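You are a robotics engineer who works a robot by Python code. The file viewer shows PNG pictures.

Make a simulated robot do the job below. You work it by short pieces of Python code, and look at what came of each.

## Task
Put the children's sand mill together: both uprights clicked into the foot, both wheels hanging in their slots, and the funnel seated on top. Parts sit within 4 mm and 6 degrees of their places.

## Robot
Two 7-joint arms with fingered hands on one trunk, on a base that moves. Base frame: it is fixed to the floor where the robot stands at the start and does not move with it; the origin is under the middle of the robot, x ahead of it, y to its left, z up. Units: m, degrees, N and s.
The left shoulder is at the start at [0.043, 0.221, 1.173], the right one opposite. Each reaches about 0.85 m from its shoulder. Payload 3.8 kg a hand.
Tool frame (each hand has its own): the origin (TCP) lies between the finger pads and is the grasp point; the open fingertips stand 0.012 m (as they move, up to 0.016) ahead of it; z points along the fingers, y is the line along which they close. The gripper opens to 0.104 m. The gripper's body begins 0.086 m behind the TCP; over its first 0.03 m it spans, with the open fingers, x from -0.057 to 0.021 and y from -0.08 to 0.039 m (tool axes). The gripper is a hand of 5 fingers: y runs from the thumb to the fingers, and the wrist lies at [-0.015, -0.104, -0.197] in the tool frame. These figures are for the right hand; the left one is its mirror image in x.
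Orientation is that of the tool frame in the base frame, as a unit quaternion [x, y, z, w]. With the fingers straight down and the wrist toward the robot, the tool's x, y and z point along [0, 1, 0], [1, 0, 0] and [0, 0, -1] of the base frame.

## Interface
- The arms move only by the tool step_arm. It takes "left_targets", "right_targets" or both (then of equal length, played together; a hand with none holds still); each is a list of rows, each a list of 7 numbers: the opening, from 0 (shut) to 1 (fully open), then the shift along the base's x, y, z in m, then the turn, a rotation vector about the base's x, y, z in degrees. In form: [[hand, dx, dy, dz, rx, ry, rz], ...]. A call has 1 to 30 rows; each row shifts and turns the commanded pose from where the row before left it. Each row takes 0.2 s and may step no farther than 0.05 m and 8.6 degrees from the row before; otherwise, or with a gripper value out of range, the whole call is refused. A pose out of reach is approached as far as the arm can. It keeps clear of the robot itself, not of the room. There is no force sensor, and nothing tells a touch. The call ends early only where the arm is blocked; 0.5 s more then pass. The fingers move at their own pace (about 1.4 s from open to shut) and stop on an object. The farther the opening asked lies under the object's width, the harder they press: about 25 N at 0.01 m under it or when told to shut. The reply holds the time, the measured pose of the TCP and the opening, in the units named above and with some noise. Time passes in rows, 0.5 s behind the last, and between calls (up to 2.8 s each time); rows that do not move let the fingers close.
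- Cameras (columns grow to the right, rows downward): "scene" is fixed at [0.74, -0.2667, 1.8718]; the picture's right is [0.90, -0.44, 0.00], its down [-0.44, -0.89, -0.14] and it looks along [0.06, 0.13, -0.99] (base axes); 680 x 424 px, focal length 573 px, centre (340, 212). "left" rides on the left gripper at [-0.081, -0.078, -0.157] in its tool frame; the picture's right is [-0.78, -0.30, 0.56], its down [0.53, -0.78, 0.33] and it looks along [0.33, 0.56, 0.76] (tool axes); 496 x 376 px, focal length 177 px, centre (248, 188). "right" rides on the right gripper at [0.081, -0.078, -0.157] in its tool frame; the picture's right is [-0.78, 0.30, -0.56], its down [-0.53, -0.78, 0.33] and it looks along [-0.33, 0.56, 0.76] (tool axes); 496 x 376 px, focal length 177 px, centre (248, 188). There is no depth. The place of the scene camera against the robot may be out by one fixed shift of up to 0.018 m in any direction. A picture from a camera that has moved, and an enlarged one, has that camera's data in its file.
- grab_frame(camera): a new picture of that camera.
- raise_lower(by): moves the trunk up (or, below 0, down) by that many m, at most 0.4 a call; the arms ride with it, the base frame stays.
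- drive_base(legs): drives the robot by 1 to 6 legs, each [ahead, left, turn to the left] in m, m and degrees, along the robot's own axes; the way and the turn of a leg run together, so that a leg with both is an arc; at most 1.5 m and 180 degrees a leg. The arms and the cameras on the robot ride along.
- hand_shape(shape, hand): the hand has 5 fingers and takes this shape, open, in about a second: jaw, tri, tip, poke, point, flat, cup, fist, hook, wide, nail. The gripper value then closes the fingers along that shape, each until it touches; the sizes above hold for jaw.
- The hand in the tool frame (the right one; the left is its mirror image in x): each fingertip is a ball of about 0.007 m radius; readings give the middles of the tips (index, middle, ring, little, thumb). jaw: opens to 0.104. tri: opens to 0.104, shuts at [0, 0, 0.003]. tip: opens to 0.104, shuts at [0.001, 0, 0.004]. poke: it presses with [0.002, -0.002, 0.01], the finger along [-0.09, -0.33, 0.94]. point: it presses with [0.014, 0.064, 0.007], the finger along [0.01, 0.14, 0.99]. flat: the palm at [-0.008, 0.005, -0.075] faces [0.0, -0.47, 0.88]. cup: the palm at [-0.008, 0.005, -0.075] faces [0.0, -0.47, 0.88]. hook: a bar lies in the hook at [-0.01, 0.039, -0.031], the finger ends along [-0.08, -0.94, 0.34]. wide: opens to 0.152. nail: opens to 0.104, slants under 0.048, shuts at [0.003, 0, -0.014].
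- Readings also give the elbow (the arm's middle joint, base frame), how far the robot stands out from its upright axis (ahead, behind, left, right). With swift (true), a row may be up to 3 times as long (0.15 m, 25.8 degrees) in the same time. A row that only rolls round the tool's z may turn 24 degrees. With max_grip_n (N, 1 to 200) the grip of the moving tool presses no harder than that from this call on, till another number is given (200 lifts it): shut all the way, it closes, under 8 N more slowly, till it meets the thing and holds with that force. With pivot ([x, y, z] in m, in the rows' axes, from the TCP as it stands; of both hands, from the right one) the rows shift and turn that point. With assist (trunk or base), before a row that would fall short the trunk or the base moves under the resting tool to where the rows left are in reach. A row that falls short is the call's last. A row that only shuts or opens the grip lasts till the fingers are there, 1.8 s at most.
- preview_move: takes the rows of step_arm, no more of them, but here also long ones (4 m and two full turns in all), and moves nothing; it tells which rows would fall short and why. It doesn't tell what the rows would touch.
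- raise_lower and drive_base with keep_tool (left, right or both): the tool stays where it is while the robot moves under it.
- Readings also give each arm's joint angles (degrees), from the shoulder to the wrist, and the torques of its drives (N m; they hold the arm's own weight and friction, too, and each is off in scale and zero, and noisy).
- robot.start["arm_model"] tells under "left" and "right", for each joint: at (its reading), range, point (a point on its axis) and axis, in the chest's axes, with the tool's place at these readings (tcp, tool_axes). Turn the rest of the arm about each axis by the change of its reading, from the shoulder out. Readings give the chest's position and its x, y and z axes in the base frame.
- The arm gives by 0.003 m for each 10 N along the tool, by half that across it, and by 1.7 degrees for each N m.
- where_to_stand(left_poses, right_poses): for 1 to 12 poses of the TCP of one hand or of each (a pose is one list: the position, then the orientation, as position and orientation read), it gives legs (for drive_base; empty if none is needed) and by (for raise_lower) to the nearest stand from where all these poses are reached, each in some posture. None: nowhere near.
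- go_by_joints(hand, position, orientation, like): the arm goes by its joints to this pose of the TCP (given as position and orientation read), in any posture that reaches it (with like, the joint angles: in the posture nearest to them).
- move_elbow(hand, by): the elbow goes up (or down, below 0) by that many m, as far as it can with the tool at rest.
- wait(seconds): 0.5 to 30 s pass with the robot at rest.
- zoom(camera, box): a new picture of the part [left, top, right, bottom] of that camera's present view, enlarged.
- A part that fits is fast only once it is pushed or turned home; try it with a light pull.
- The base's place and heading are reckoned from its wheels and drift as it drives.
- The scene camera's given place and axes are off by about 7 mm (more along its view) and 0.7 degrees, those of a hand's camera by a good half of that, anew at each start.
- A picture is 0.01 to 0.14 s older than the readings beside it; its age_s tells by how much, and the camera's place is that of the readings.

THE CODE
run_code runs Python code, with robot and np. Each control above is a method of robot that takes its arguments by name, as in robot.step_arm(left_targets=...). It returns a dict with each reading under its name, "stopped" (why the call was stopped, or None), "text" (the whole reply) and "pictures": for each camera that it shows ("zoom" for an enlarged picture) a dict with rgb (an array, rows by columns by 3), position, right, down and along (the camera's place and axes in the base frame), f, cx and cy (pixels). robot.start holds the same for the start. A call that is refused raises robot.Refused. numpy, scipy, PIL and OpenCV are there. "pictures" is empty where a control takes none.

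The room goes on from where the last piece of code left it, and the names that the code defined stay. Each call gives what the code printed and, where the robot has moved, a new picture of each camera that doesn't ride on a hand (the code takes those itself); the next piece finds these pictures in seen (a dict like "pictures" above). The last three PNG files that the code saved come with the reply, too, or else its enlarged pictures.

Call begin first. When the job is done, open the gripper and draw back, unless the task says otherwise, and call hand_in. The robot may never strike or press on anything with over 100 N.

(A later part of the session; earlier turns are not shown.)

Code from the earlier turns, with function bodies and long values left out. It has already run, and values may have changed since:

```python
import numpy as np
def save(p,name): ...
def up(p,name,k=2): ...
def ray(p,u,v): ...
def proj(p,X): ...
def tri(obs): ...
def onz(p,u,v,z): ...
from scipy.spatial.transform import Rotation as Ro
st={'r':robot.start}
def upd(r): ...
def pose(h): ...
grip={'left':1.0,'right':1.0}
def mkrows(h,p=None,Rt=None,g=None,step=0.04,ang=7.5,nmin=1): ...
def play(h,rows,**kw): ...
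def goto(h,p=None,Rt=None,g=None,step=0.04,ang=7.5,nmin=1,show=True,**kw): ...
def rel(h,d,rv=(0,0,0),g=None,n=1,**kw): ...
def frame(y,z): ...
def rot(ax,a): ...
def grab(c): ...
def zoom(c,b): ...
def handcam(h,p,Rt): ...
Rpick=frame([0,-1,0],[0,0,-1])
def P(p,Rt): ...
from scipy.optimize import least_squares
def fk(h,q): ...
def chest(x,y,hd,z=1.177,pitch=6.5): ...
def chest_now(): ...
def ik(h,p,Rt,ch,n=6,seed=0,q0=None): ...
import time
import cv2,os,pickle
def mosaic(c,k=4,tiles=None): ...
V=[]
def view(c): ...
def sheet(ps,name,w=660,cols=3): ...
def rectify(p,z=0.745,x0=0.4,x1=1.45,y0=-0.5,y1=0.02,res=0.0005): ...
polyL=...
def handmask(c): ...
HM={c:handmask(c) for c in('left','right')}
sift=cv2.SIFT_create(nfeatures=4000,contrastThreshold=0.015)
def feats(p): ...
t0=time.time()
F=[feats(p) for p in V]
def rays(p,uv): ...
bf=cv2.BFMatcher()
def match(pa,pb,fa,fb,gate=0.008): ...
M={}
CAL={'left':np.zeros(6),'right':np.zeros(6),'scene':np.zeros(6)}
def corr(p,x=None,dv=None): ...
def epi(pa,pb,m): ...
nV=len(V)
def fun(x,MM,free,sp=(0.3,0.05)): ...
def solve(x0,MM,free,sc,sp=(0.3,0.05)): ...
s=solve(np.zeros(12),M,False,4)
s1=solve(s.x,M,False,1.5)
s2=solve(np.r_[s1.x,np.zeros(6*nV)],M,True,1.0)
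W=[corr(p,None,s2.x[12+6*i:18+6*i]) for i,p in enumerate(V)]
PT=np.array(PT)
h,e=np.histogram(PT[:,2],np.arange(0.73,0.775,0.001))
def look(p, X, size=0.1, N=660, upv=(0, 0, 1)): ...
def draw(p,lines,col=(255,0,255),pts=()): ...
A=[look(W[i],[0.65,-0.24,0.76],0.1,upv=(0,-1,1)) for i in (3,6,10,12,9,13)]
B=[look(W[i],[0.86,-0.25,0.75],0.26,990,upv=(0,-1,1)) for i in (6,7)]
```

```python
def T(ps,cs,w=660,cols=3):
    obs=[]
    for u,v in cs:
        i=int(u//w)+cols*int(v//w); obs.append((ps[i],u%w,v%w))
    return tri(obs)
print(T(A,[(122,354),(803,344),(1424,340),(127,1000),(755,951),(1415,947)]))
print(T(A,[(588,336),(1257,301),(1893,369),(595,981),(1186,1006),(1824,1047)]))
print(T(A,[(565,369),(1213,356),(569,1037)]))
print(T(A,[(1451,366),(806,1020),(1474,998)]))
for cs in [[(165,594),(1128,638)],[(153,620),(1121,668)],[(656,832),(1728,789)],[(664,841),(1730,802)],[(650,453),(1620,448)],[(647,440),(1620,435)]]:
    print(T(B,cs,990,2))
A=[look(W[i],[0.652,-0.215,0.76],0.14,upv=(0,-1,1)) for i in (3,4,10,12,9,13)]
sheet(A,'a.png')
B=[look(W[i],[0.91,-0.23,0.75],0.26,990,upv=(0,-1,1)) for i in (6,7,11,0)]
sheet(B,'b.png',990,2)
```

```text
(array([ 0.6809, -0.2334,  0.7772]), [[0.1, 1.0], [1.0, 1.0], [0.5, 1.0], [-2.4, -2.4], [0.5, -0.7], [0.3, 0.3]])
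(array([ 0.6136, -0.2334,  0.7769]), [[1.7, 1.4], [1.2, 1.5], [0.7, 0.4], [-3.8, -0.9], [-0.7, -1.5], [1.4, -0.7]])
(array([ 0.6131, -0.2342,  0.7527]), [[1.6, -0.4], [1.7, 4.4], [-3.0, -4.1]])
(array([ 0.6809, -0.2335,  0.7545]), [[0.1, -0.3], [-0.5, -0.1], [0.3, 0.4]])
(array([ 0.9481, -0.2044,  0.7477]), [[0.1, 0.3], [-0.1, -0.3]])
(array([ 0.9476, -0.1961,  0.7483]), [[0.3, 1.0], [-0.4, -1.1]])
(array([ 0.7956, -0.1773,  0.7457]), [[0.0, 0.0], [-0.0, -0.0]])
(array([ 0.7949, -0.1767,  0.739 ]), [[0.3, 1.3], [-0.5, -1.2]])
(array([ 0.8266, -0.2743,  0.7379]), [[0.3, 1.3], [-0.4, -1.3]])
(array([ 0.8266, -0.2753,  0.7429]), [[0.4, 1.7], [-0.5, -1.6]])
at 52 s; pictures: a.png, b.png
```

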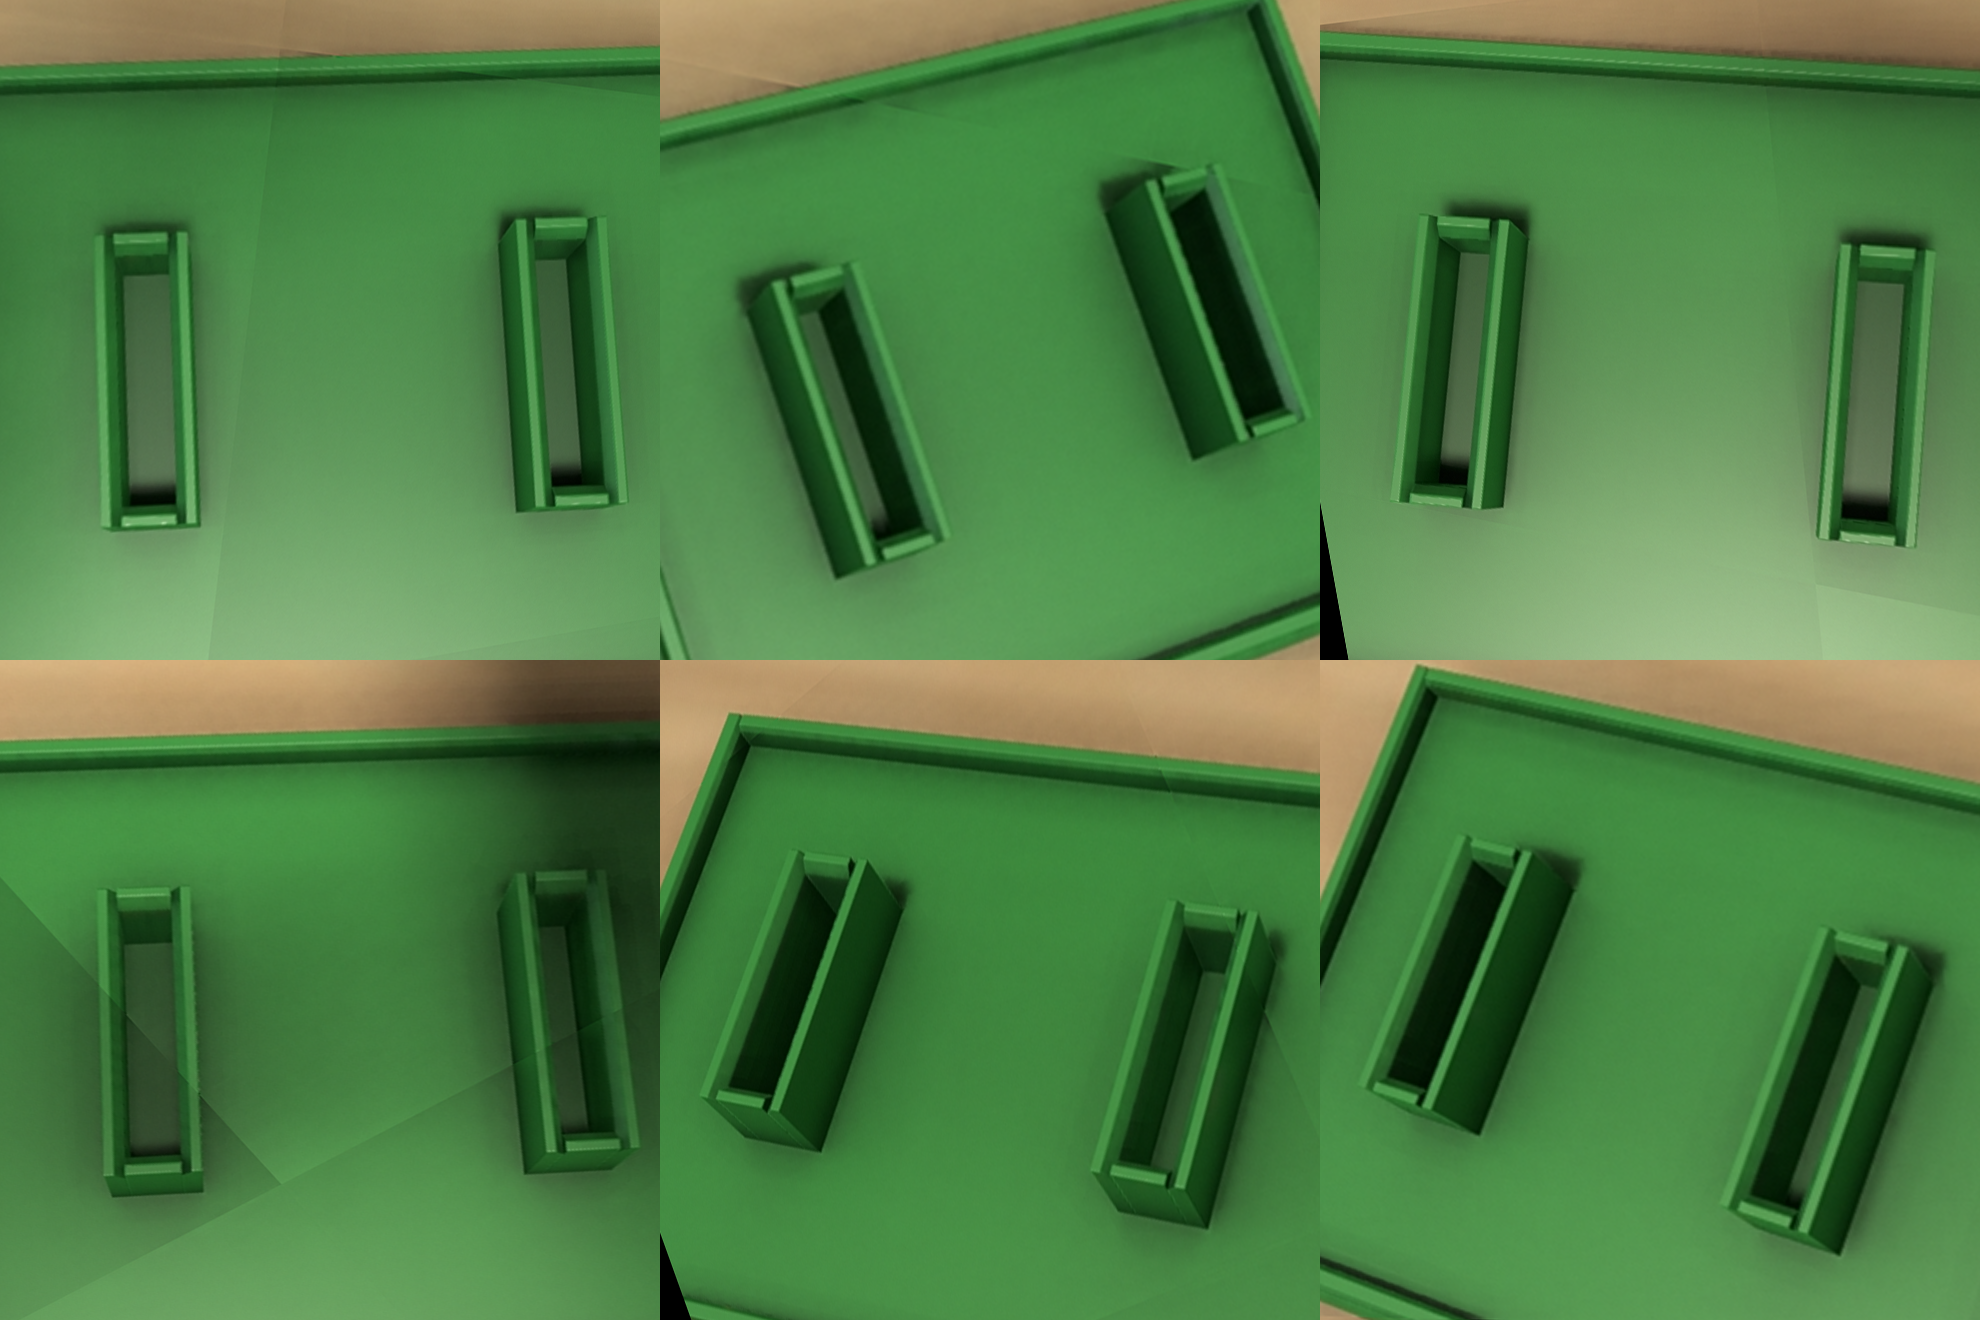

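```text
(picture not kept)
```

```python
k=1980/1932
U={}
for nm,cs in dict(se_far=[(339,538),(1298,556),(336,1508),(1310,1542)],se_near=[(326,563),(1290,585),(323,1532),(1309,1570)],end_far=[(204,432),(1107,470),(204,1412),(1060,1470)],end_near=[(128,571),(1049,626),(124,1551),(1047,1646)],tip_no=[(828,818),(1884,744),(780,1733),(1891,1646)],tip_ni=[(832,731),(1866,666),(783,1657),(1869,1579)],tip_fo=[(899,606),(1897,545),(857,1543),(1881,1466)],tip_fi=[(853,674),(1869,612),(815,1608),(1866,1529)],st_f=[(619,609),(1622,585),(600,1561),(1641,1531)],st_n=[(598,657),(1615,633),(580,1604),(1644,1578)],bot=[(837,828),(1886,757),(793,1749)]).items():
    U[nm],e=T(B,np.array(cs)*k,990,2);print(nm,U[nm],np.abs(e).max())
SK=[]
for cs in [[(96,236),(776,282),(1421,214),(98,890),(793,850),(1460,835)],[(187,232),(857,262),(1509,219),(189,887),(867,859),(1531,850)],[(101,526),(866,563),(1392,501),(105,1176),(701,1096),(1360,1086)],[(200,523),(948,539),(1482,508),(202,1171),(778,1112),(1431,1108)],[(516,219),(1147,181),(1841,244),(516,873),(1170,900),(1821,927)],[(605,216),(1219,164),(1935,251),(605,870),(1257,912),(1906,946)],[(535,507),(1241,441),(1817,540),(546,1152),(1091,1172),(1723,1206)],[(627,502),(1309,417),(1916,547),(638,1147),(1184,1188),(1801,1233)]]:
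    X,e=T(A,cs);SK.append(X);print(X,np.abs(e).max())
SK=np.array(SK);print(SK[:4].mean(0),SK[4:].mean(0))
print('inner',[onz(A[0],u,v,0.7535) for u,v in [(124,276),(170,274),(130,505),(176,503)]])
A=[look(W[i],[0.82,-0.09,0.78],0.13,upv=(0,-1,1)) for i in (0,1,2,3,11,13)]
sheet(A,'a.png')
B=[look(W[i],[0.965,-0.095,0.785],0.13,upv=(0,-1,1)) for i in (0,2,3,4,7,11)]
sheet(B,'b.png')
C_=[look(W[i],[0.615,-0.05,0.78],0.18,upv=(0,0,1)) for i in (2,4,11,13,14,9)]
sheet(C_,'c.png')
```

```text
se_far [ 0.9467 -0.2036  0.7497] 1.7
se_near [ 0.9467 -0.1956  0.7495] 1.5
end_far [ 1.0146 -0.2239  0.7488] 1.5
end_near [ 1.0143 -0.1749  0.7481] 1.9
tip_no [ 0.7949 -0.1768  0.7469] 1.7
tip_ni [ 0.8    -0.1939  0.7501] 2.8
tip_fo [ 0.7949 -0.2255  0.7505] 3.4
tip_fi [ 0.7998 -0.2084  0.7477] 3.6
st_f [ 0.8591 -0.2071  0.7489] 2.5
st_n [ 0.8587 -0.1941  0.7491] 1.2
bot [ 0.7942 -0.1766  0.7395] 2.2
[ 0.6991 -0.2333  0.7773] 2.4
[ 0.6811 -0.2335  0.777 ] 2.3
[ 0.6996 -0.1751  0.7765] 4.1
[ 0.6812 -0.175   0.7763] 4.2
[ 0.6135 -0.2335  0.7768] 2.0
[ 0.5953 -0.2333  0.7773] 3.8
[ 0.6137 -0.1748  0.7765] 3.0
[ 0.5956 -0.1749  0.7771] 5.9
[ 0.6903 -0.2043  0.7768] [ 0.6045 -0.2041  0.7769]
inner [array([ 0.6956, -0.2297,  0.7535]), array([ 0.6857, -0.2298,  0.7535]), array([ 0.6957, -0.1804,  0.7535]), array([ 0.686 , -0.1804,  0.7535])]
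at 52 s; pictures: a.png, b.png, c.png
```

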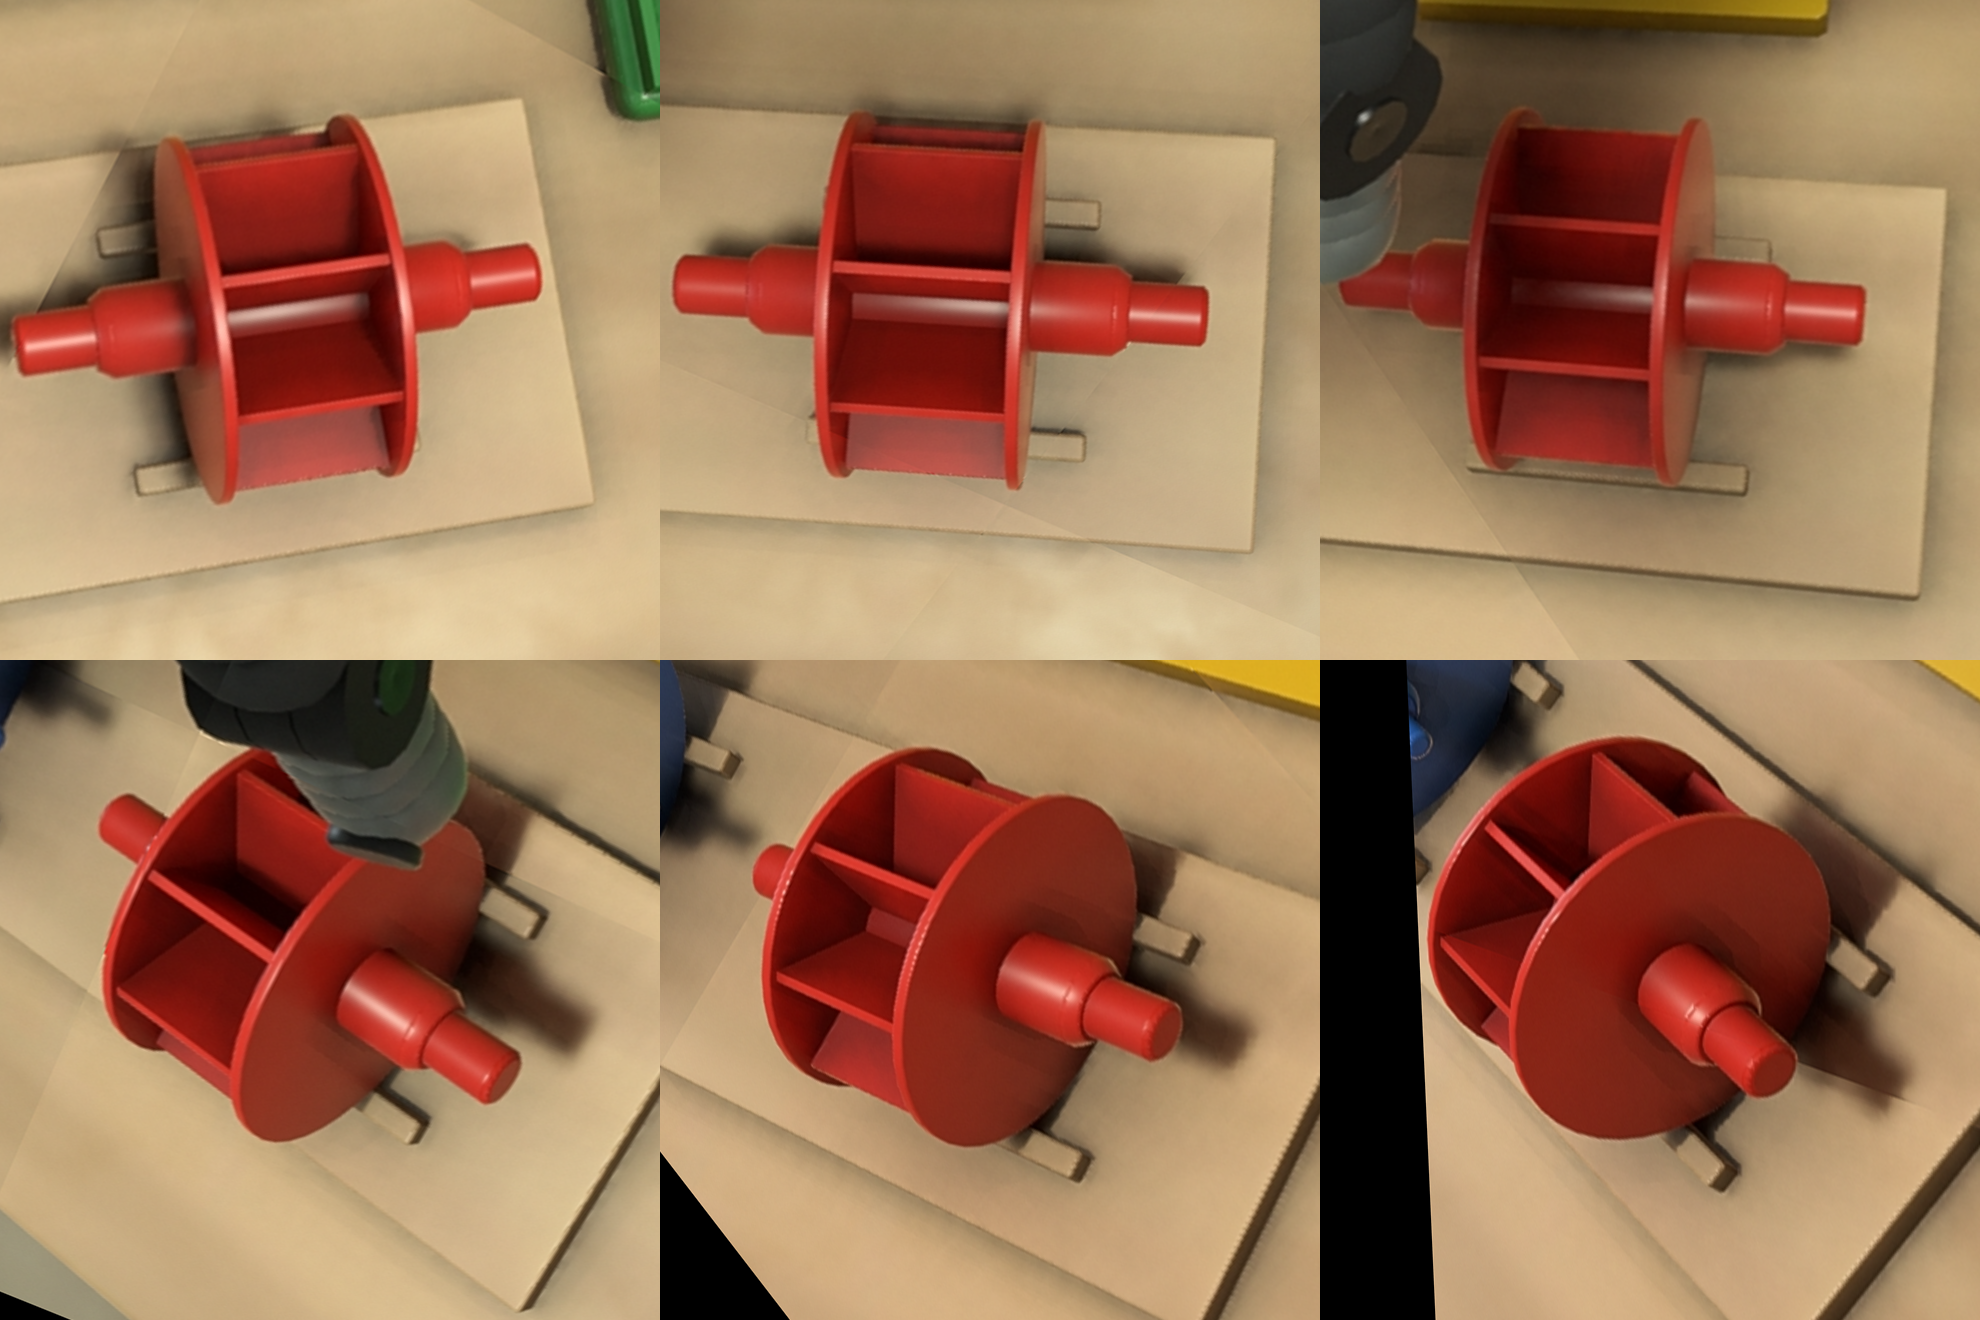

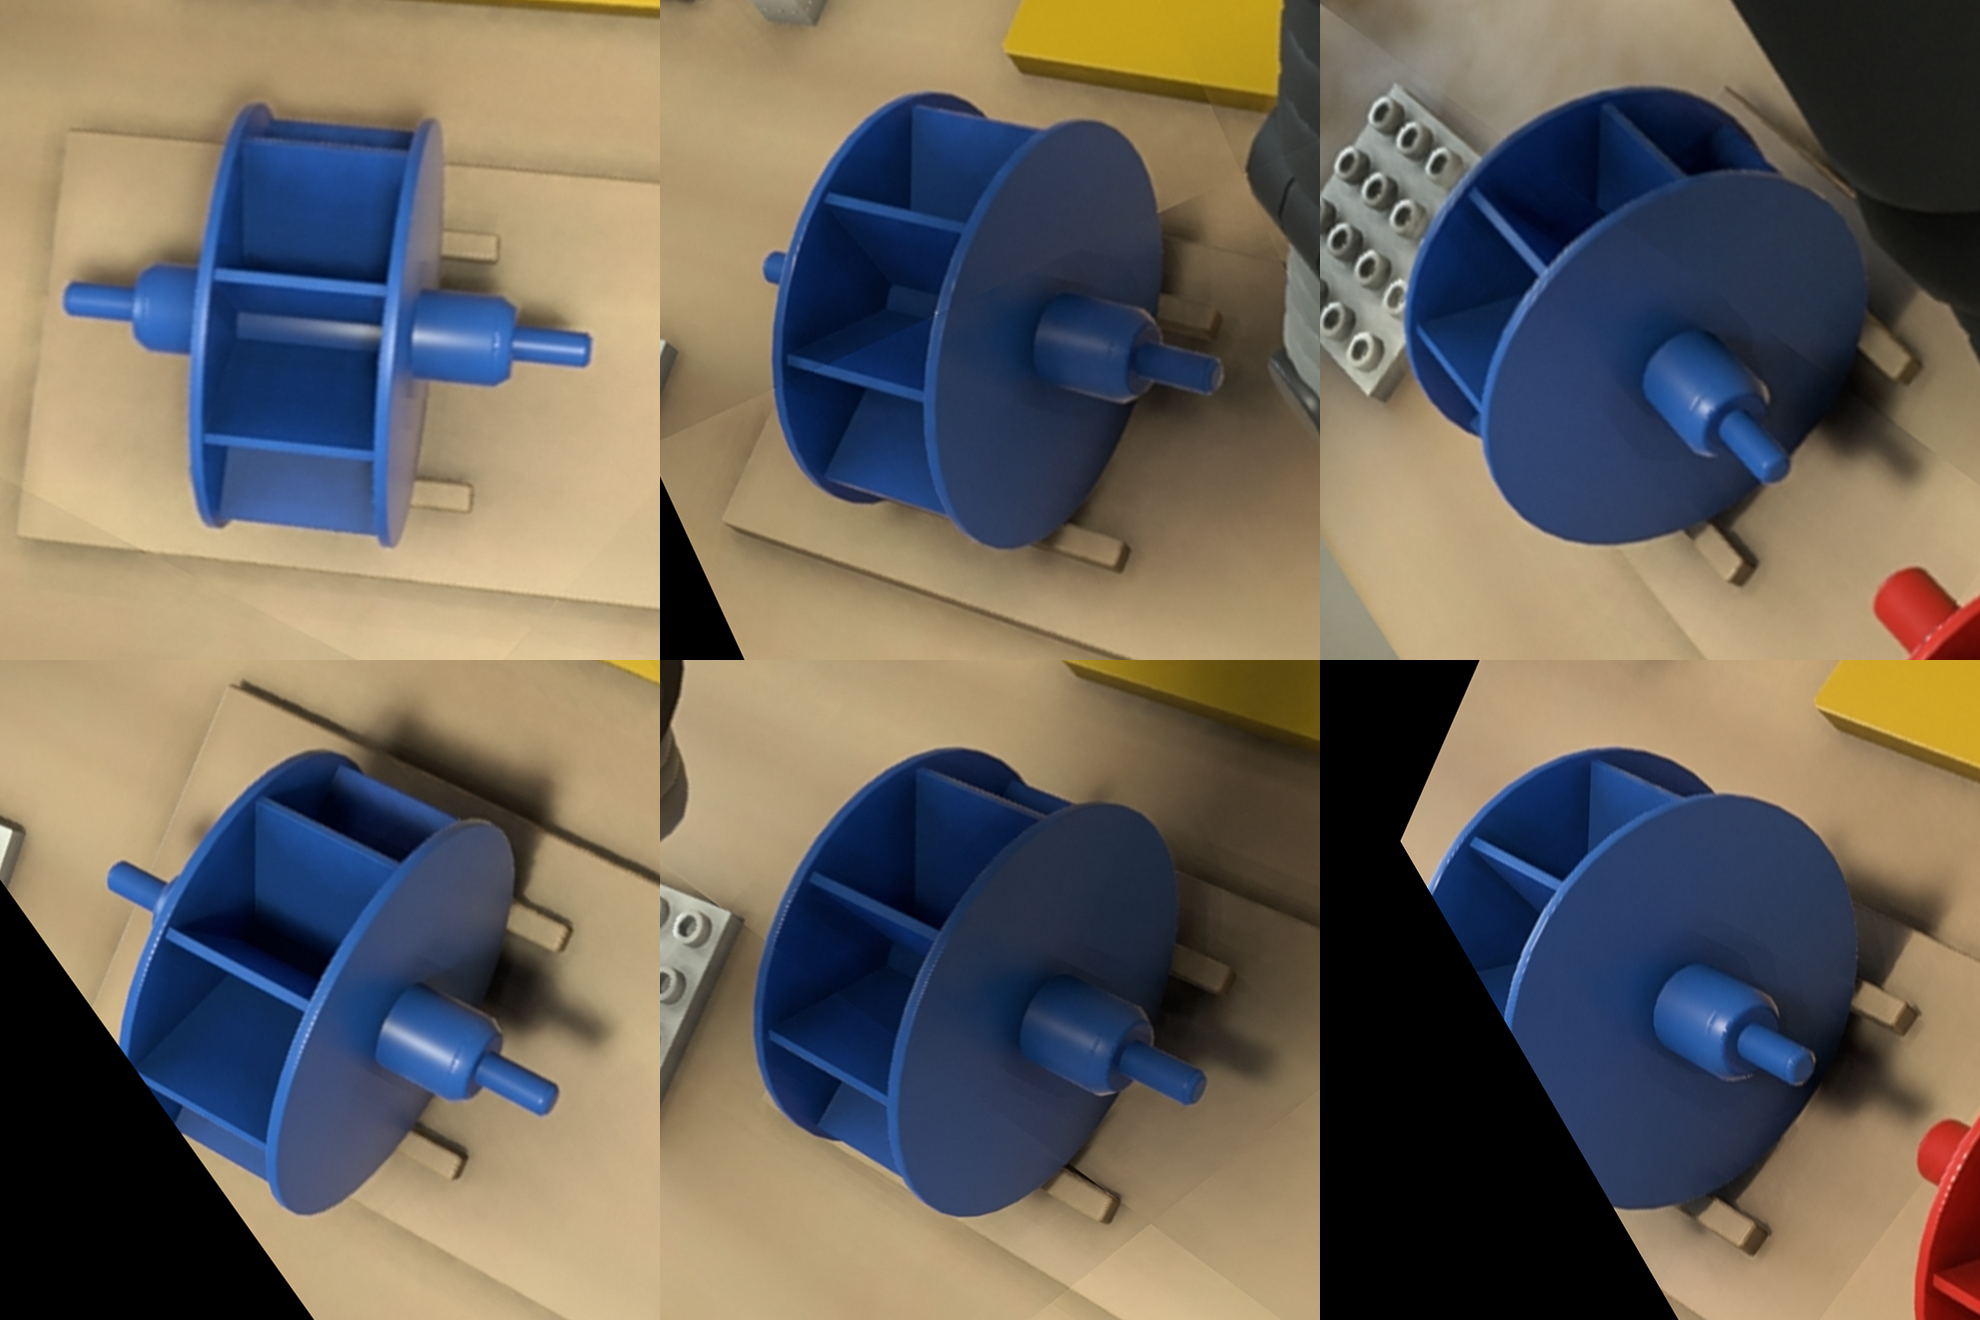

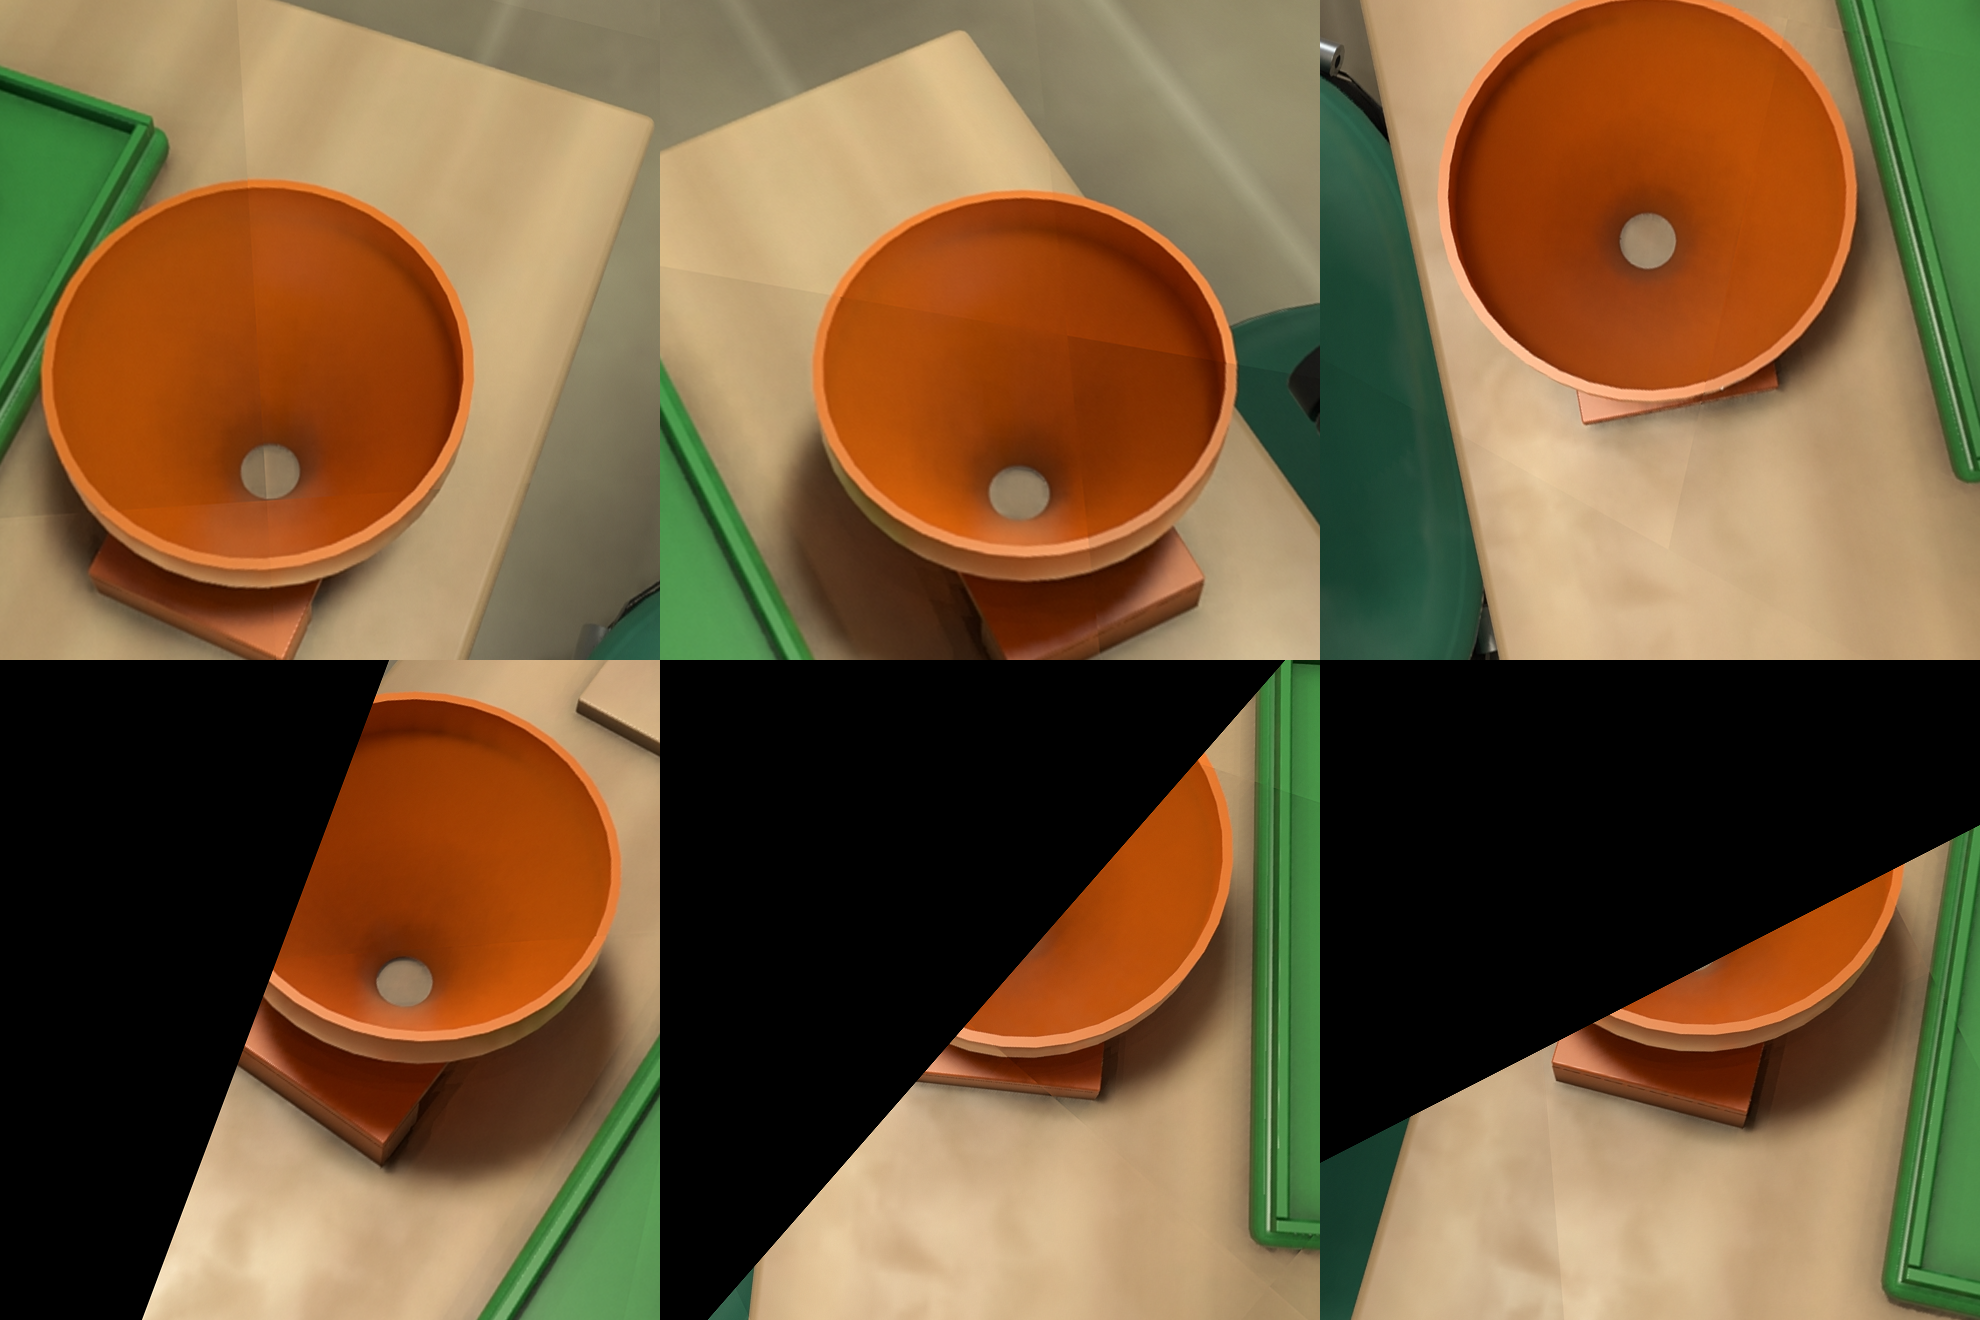

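```python
print('red-',T(A,[(503,1081),(1163,1031),(1774,1069),(1861,316),(1205,317),(539,270)]))
print('red+',T(A,[(14,346),(674,284)]))
print('blue-',T(B,[(590,350),(1215,375),(1774,466),(547,1099),(1195,1087),(1798,1067)]))
print('blue+',T(B,[(65,298),(764,266),(115,877)]))
print('hole',T(C_,[(270,471),(1019,492),(1647,241),(404,982)]))
print('mm',T(C_,[(1777,386),(384,1143),(1101,1090),(1749,1107)]))
print('mp',T(C_,[(1584,423),(1553,1061)]))
print('pp',T(C_,[(290,655),(1204,574)]))
print('rim',T(C_,[(257,372),(1025,373),(1647,196)]))
print('mm bottom',T(C_,[(382,1166),(1099,1099),(1747,1128)]))
goto('right',[0.38,-0.12,1.0],Rpick)
r=upd(robot.move_elbow(hand='right',by=-0.3));print(r['right_joint angles'],r['right_elbow'])
Rp1=rot('z',0.5)*Rpick
r=goto('left',[0.86,-0.2007,0.93],Rp1,g=0.62)
r=rel('left',[0,0,0],n=2);print(r['text'])
```

```text
red- (array([ 0.7782, -0.0952,  0.7842]), [[-1.5, 0.2], [2.3, -0.0], [-3.5, 2.7], [4.3, -2.0], [1.2, -1.7], [-5.4, 1.1]])
red+ (array([ 0.8819, -0.0949,  0.7871]), [[0.3, 1.1], [-0.1, -1.1]])
blue- (array([ 0.9145, -0.0956,  0.79  ]), [[-2.9, -0.7], [-1.0, -0.9], [-0.2, 1.9], [-1.4, 5.1], [1.4, -1.1], [3.7, -2.8]])
blue+ (array([ 1.0177, -0.0955,  0.7894]), [[-0.0, 0.6], [6.2, -0.1], [-6.1, -0.3]])
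hole (array([ 0.6454, -0.0566,  0.7409]), [[0.3, -0.2], [2.3, -0.2], [1.8, 0.1], [0.3, 0.4]])
mm (array([ 0.5931, -0.0829,  0.76  ]), [[1.9, -0.7], [-0.4, -0.8], [-0.7, -2.0], [-1.0, 2.6]])
mp (array([ 0.5951, -0.0261,  0.7599]), [[0.2, -0.1], [-0.2, 0.0]])
pp (array([ 0.6956, -0.0293,  0.7546]), [[-0.0, 0.2], [-0.1, -0.2]])
rim (array([ 0.6457, -0.0567,  0.8085]), [[1.4, -0.2], [1.0, 0.3], [1.8, -0.4]])
mm bottom (array([ 0.5919, -0.084 ,  0.7442]), [[0.6, 0.0], [-0.3, 0.8], [-0.1, -0.6]])
right at [ 0.3792 -0.121   1.0023] err [-0.8 -1.   2.3] [0.5 0.  0.1] w 0.1034 q [-2.9, 103.1, 10.8, 132.9, 71.8, -56.9, 52.8]
[-21.4, 94.7, 32.7, 133.0, 69.3, -64.6, 49.4] [0.1583, 0.2393, 1.1944]
left at [ 0.8573 -0.1981  0.9254] err [-2.7  2.6 -4.6] [ 0.3  0.1 -0.2] w 0.0661 q [53.3, 58.9, -50.5, 121.8, 42.3, -80.2, 55.8]
time_s: 57.5
left_position: [0.8572, -0.1983, 0.9253]
left_orientation: [1.0, 0.003, -0.001, -0.003]
left_gripper_width: 0.0661
left_shape: jaw
left_fingertips: [[-0.0058, 0.0392, 0.0036], [0.011, 0.0403, 0.0037], [0.0272, 0.0403, 0.0002], [0.0431, 0.0416, -0.0118], [0.0002, -0.0399, 0.003]]
left_joint angles: [53.2, 59.0, -50.5, 121.9, 42.3, -80.1, 55.8]
left_joint torques: [12.61, 5.9, 8.26, 3.21, -0.58, 0.48, 0.07]
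left_elbow: [1.1235, 0.1107, 1.0701]
right_position: [0.3788, -0.1198, 1.0007]
right_orientation: [1.0, 0.001, 0.001, -0.004]
right_gripper_width: 0.1034
right_shape: jaw
right_fingertips: [[0.0061, 0.058, 0.0029], [-0.0108, 0.0594, 0.0038], [-0.0279, 0.0591, -0.0002], [-0.0428, 0.0567, -0.0186], [-0.0008, -0.0595, 0.0014]]
right_joint angles: [-21.7, 94.8, 32.5, 132.9, 69.1, -64.4, 49.5]
right_joint torques: [6.83, 7.23, 6.84, -1.09, -0.56, 0.54, 0.02]
right_elbow: [0.1583, 0.2393, 1.1944]
left joints allow a turn about the tool's z of: [210.0, -120.0]
trunk travel left (down, up): [-0.249, 0.207]
robot x, y, heading: [0.6689, 0.3056, -92.1]
stands out: [0.568, 0.346, 0.536, 0.581]
chest position: [0.6702, 0.3035, 1.1774]
chest axes: [[-0.0349, -0.9928, -0.1142], [0.9994, -0.0351, 0.0], [-0.004, -0.1142, 0.9935]]
at 58 s; pictures: scene
```

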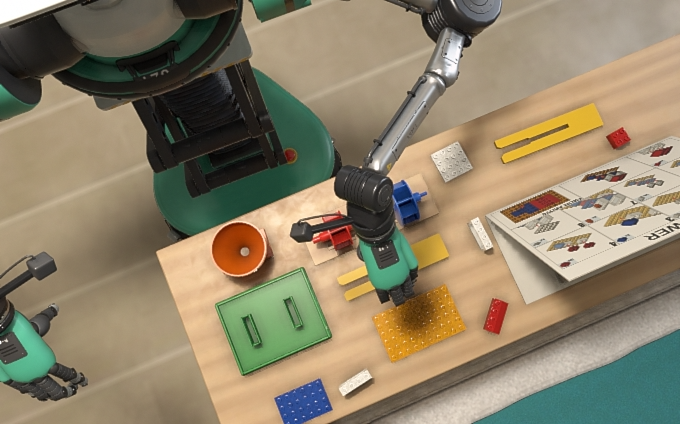

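```python
def fine(h,p,Rt,tol=0.0006,atol=0.25,it=4,g=None,**kw):
    for i in range(it):
        p1,R1=pose(h); e=np.linalg.norm(p1-p); a=np.linalg.norm((R1*Rt.inv()).as_rotvec(degrees=True))
        if e<tol and a<atol: break
        r=goto(h,p,Rt,g=g,show=False,nmin=2,**kw)
        if r.get('stopped'): break
    p1,R1=pose(h);r=st['r']
    print(h,'fine',i,p1,'err',np.round((p1-p)*1000,1),np.round((R1*Rt.inv()).as_rotvec(degrees=True),2),'w',r[h+'_gripper_width'])
def shot(c,X,size=0.1,N=660,upv=(0,0,1)):
    # sharp, calibrated close-up of the place X
    g=zoom(c,[0,0,100,76]); W_,H_=(680,424) if c=='scene' else (496,376)
    f0=573.4 if c=='scene' else 177.35
    g=dict(g);g.update(f=f0,cx=W_/2,cy=H_/2,cam=c); g=corr(g)
    X=np.asarray(X,float);a=X-g['position'];a/=np.linalg.norm(a);r=np.cross(a,upv);r/=np.linalg.norm(r);d=np.cross(a,r)
    uv=proj(g,np.array([X+size/2*(i*r+j*d) for i in(-1,1) for j in(-1,1)]))
    lo=np.maximum(uv.min(0),0);hi=np.minimum(uv.max(0),[W_,H_])
    if (hi-lo<3).any(): print('out of view',c,uv.mean(0)); lo=np.array([0,0]);hi=np.array([W_,H_])
    nx=int(np.clip(np.ceil((hi[0]-lo[0])/(W_/5)),1,3));ny=int(np.clip(np.ceil((hi[1]-lo[1])/(H_/5)),1,3))
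    out=None
    for i in range(nx):
        for j in range(ny):
            b=[lo[0]+(hi[0]-lo[0])*i/nx-1.5,lo[1]+(hi[1]-lo[1])*j/ny-1.5,lo[0]+(hi[0]-lo[0])*(i+1)/nx+1.5,lo[1]+(hi[1]-lo[1])*(j+1)/ny+1.5]
            b=[max(0,np.floor(b[0])),max(0,np.floor(b[1])),min(W_,np.ceil(b[2])),min(H_,np.ceil(b[3]))]
            z=dict(zoom(c,b));z['cam']=c;z=corr(z)
            q=look(z,X,size,N,upv)
            mk=np.zeros_like(z['rgb']);mk[3:-3,3:-3]=255;z['rgb']=mk
            m=look(z,X,size,N,upv)['rgb'][...,0]>250
            if out is None: out=q
            else: out['rgb'][m]=q['rgb'][m]
    if c!='scene': out['tp'],out['tR']=pose(c)
    out['lp'],out['lR']=pose('left')
    return out
Rv=rot('y',-90)*Rpick
print(robot.preview_move(right_targets=mkrows('right',[0.45,-0.27,0.86],Rv))['text'])
goto('right',[0.45,-0.27,0.86],Rv)
goto('left',[0.86,-0.2007,0.82],Rp1,step=0.02)
fine('left',np.array([0.86,-0.2007,0.82]),Rp1)
A=[shot('right',[0.86,-0.17,0.81],0.25),shot('left',[0.86,-0.2,0.77],0.2,upv=(0,-1,1))]
sheet(A,'a.png')
```

```text
right hand would fall short: row 7, 8, 9, 10, 11, 12 (row 7: joint 1, 5 at its end (1 is at the shoulder); short by 0.004 m and 2.0 degrees; another posture of the arm reaches the last pose; with assist the robot looks for a place from which the rows are in reach)
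right fingertips at the last pose, as now bent (base frame): [[0.451, -0.328, 0.867], [0.452, -0.329, 0.85], [0.448, -0.329, 0.833], [0.429, -0.327, 0.818], [0.451, -0.211, 0.861]]
right at [ 0.4181 -0.2054  0.922 ] err [-31.9  64.6  62. ] [ 0.5 38.9  0. ] w 0.1034 q [-67.6, 105.2, 48.9, 100.7, 161.9, -21.0, -19.4]
left at [ 0.8608 -0.2034  0.8223] err [ 0.8 -2.7  2.3] [-0.2 -0.2 -0.2] w 0.0661 q [43.4, 56.5, -55.7, 114.7, 29.5, -67.9, 58.4]
left fine 3 [ 0.8614 -0.2021  0.821 ] err [ 1.4 -1.4  1. ] [0.  0.  0.3] w 0.0661
at 64 s; pictures: scene, a.png
```

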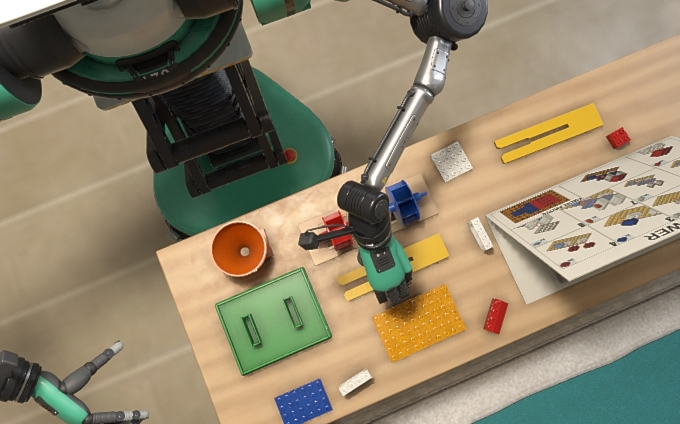

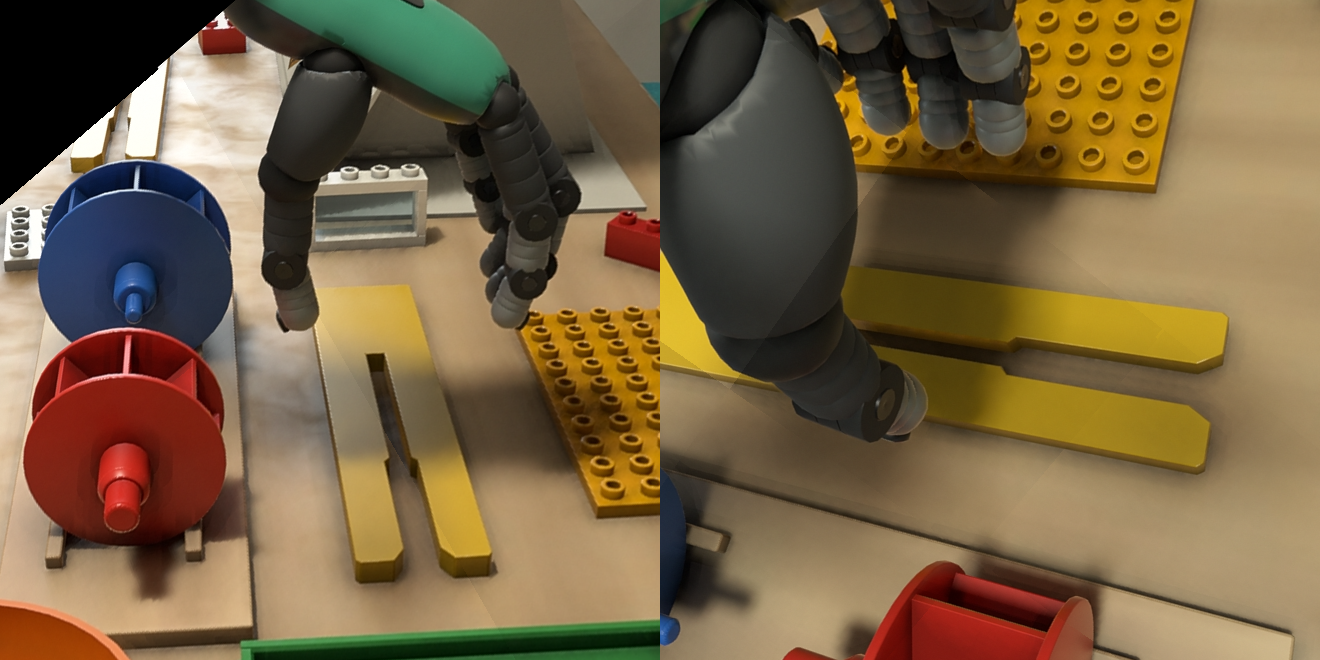

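```python
def log(tag):
    p,Rm=pose('left'); print(tag,np.round((p-[0.86,-0.2007,0.82])*1000,1),np.round((Rm*Rp1.inv()).as_rotvec(degrees=True),2),st['r']['left_joint angles'],st['r']['left_joint torques'],st['r']['chest position'])
for i in range(3):
    upd(robot.wait(seconds=0.5));log('wait')
for i in range(2):
    rel('left',[0,0,0]);log('zero')
for d in [(0,0,-1),(0,0,-1),(0,0,-1),(0,0,-1),(0,0,1),(0,0,1),(0,0,1),(0,0,1),(-1,0,0),(-1,0,0),(-1,0,0),(1,0,0),(1,0,0),(0,1,0),(0,1,0),(0,1,0)]:
    rel('left',np.array(d)*0.001);log(str(d))
```

```text
wait [ 1.4 -0.6  2.3] [-0.11 -0.    0.07] [43.1, 56.6, -55.5, 115.0, 29.6, -68.0, 58.7] [12.53, 5.24, 8.41, 4.26, -0.61, 0.42, 0.14] [0.671, 0.3031, 1.1773]
wait [ 1.3 -0.6  2.2] [-0.11 -0.    0.07] [43.1, 56.6, -55.5, 115.0, 29.6, -68.0, 58.7] [12.44, 5.39, 8.15, 4.52, -0.62, 0.44, 0.11] [0.671, 0.3031, 1.1773]
wait [ 1.3 -0.6  2.2] [-0.11 -0.    0.07] [43.1, 56.6, -55.5, 115.0, 29.6, -68.0, 58.7] [12.25, 5.59, 8.01, 4.25, -0.6, 0.48, 0.1] [0.671, 0.3031, 1.1773]
zero [ 1.3 -0.6  2.2] [-0.11 -0.    0.07] [43.1, 56.6, -55.5, 115.0, 29.6, -67.9, 58.7] [12.16, 5.79, 8.0, 4.45, -0.62, 0.44, 0.1] [0.671, 0.3031, 1.1773]
zero [ 1.3 -0.6  2.2] [-0.11 -0.    0.07] [43.1, 56.6, -55.5, 115.0, 29.6, -68.0, 58.7] [12.57, 6.07, 8.08, 4.44, -0.62, 0.41, 0.06] [0.671, 0.3031, 1.1773]
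(0, 0, -1) [ 1.8 -0.9  0.1] [-0.11 -0.    0.07] [43.0, 56.5, -55.5, 114.8, 29.4, -67.8, 58.8] [12.19, 5.11, 8.05, 4.14, -0.69, 0.51, 0.06] [0.671, 0.3031, 1.1773]
(0, 0, -1) [ 1.6  0.8 -1.5] [-0.11 -0.    0.07] [42.8, 56.6, -55.6, 114.8, 29.2, -67.6, 58.9] [12.01, 5.16, 7.92, 4.14, -0.63, 0.52, 0.11] [0.671, 0.3031, 1.1773]
(0, 0, -1) [ 1.5  0.7 -1.7] [-0.11 -0.    0.07] [42.8, 56.6, -55.6, 114.8, 29.2, -67.6, 58.9] [12.18, 5.31, 7.84, 4.16, -0.7, 0.5, 0.06] [0.671, 0.3031, 1.1773]
(0, 0, -1) [ 1.2  0.1 -1.4] [-0.11 -0.    0.07] [42.8, 56.6, -55.6, 114.7, 29.2, -67.6, 58.9] [12.01, 5.27, 7.95, 4.32, -0.64, 0.54, 0.06] [0.671, 0.3031, 1.1773]
(0, 0, 1) [ 1.2  0.  -1.6] [-0.11 -0.    0.07] [42.8, 56.5, -55.6, 114.7, 29.2, -67.5, 58.8] [12.25, 5.45, 8.07, 4.13, -0.61, 0.4, 0.08] [0.671, 0.3031, 1.1773]
(0, 0, 1) [ 1.1 -0.1 -1. ] [-0.11 -0.    0.07] [42.8, 56.5, -55.6, 114.7, 29.2, -67.6, 58.8] [12.81, 5.73, 8.4, 4.66, -0.56, 0.32, 0.04] [0.671, 0.3031, 1.1773]
(0, 0, 1) [ 1.3 -1.  -0.5] [-0.11 -0.    0.07] [42.9, 56.5, -55.5, 114.8, 29.4, -67.8, 58.7] [12.75, 5.84, 8.21, 4.56, -0.55, 0.28, 0.07] [0.671, 0.3031, 1.1773]
(0, 0, 1) [ 1.5 -1.4  2.1] [-0.11 -0.    0.07] [43.0, 56.4, -55.5, 114.9, 29.4, -68.0, 58.8] [12.67, 5.14, 7.99, 4.46, -0.66, 0.35, 0.12] [0.671, 0.3031, 1.1773]
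(-1, 0, 0) [ 1.4 -1.4  2.1] [-0.11 -0.    0.07] [43.0, 56.4, -55.5, 114.9, 29.4, -68.0, 58.8] [12.5, 5.41, 8.09, 4.11, -0.61, 0.45, 0.09] [0.671, 0.3031, 1.1773]
(-1, 0, 0) [-1.3 -0.5  0.1] [-0.11 -0.    0.07] [43.1, 56.1, -55.5, 114.7, 29.3, -68.1, 58.8] [12.99, 5.47, 7.88, 4.14, -0.66, 0.32, 0.06] [0.671, 0.3031, 1.1773]
(-1, 0, 0) [-2.1 -1.6  0.6] [-0.11 -0.    0.07] [43.1, 56.0, -55.5, 114.8, 29.2, -68.3, 58.8] [12.95, 4.81, 8.32, 4.5, -0.69, 0.33, 0.08] [0.671, 0.3031, 1.1773]
(1, 0, 0) [-1.3  0.3  1.9] [-0.11 -0.    0.07] [43.0, 56.2, -55.5, 114.8, 29.3, -68.1, 58.8] [11.82, 5.46, 7.55, 4.23, -0.67, 0.45, 0.09] [0.671, 0.3031, 1.1773]
(1, 0, 0) [-1.3  0.1  1.4] [-0.11 -0.    0.07] [43.0, 56.2, -55.5, 114.8, 29.3, -68.1, 58.8] [12.31, 4.93, 8.04, 4.41, -0.62, 0.4, 0.11] [0.671, 0.3031, 1.1773]
(0, 1, 0) [ 0.  -0.2  0.6] [-0.11 -0.    0.07] [42.8, 56.5, -55.4, 115.1, 29.2, -68.1, 58.9] [11.84, 5.79, 8.23, 4.34, -0.54, 0.36, 0.14] [0.671, 0.303, 1.1773]
(0, 1, 0) [0.1 1.1 1.2] [-0.11 -0.    0.07] [42.7, 56.6, -55.4, 115.2, 29.2, -68.0, 59.0] [11.81, 6.21, 8.11, 4.49, -0.69, 0.46, 0.12] [0.671, 0.3031, 1.1773]
(0, 1, 0) [0.7 2.7 0.6] [-0.11 -0.    0.07] [42.6, 56.8, -55.4, 115.4, 29.1, -68.0, 59.1] [11.76, 6.15, 8.03, 4.64, -0.66, 0.52, 0.14] [0.671, 0.3031, 1.1773]
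at 74 s; pictures: scene
```

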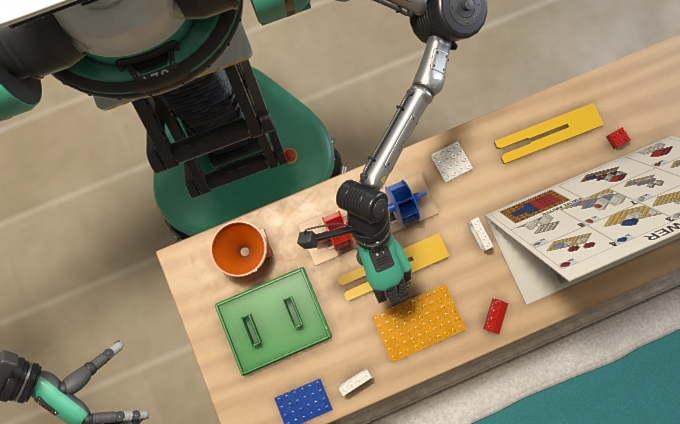

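```python
cmd={'left':[np.array([0.86,-0.2007,0.82])+[0,0.0027,0.0014],Rp1],'right':list(pose('right'))}
def resync(h): cmd[h]=list(pose(h))
def mv(h,p=None,Rt=None,g=None,step=0.03,ang=6,nmin=1,hold=1,show=True,**kw):
    p0,R0=cmd[h]; p=p0 if p is None else np.array(p,float); Rt=R0 if Rt is None else Rt
    dp=p-p0; rv=(Rt*R0.inv()).as_rotvec(degrees=True)
    n=int(max(nmin,np.ceil(np.linalg.norm(dp)/step-1e-6),np.ceil(np.linalg.norm(rv)/ang-1e-6)))
    gg=float(grip[h] if g is None else g)
    rows=[[gg]+(dp/n).tolist()+(rv/n).tolist()]*n+[[gg,0,0,0,0,0,0]]*hold
    r=play(h,rows,**kw); cmd[h]=[p,Rt]
    p1,R1=pose(h); e=(p1-p)*1000; a=(R1*Rt.inv()).as_rotvec(degrees=True)
    if r.get('stopped') or np.linalg.norm(e)>12 or np.linalg.norm(a)>4:
        print('!! short/stop; resync'); print(r['text'][:300]); resync(h)
    if show: print(h,p1,'err',np.round(e,1),np.round(a,1),'w',r[h+'_gripper_width'],'tq',r[h+'_joint torques'],'q',np.round(r[h+'_joint angles']).astype(int))
    return r
def dmv(h,d,**kw): return mv(h,cmd[h][0]+np.array(d,float),**kw)
mv('left',[0.86,-0.2007,0.78],step=0.01,hold=2)
mv('left',[0.86,-0.2007,0.758],step=0.005,hold=2)
A=[shot('right',[0.86,-0.19,0.77],0.14),shot('left',[0.86,-0.2,0.75],0.12,upv=(0,-1,1))]
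sheet(A,'a.png')
```

```text
left [ 0.8604 -0.1999  0.779 ] err [ 0.4  0.8 -1. ] [0.  0.  0.1] w 0.0661 tq [12.27, 6.07, 8.16, 5.02, -0.58, 0.41, 0.1] q [ 41  55 -59 111  25 -63  61]
left [ 0.8604 -0.2009  0.7572] err [ 0.4 -0.2 -0.8] [-0.1 -0.   0.1] w 0.0661 tq [11.93, 5.23, 7.78, 4.4, -0.62, 0.51, 0.11] q [ 39  54 -59 108  22 -61  61]
at 77 s; pictures: scene, a.png
```

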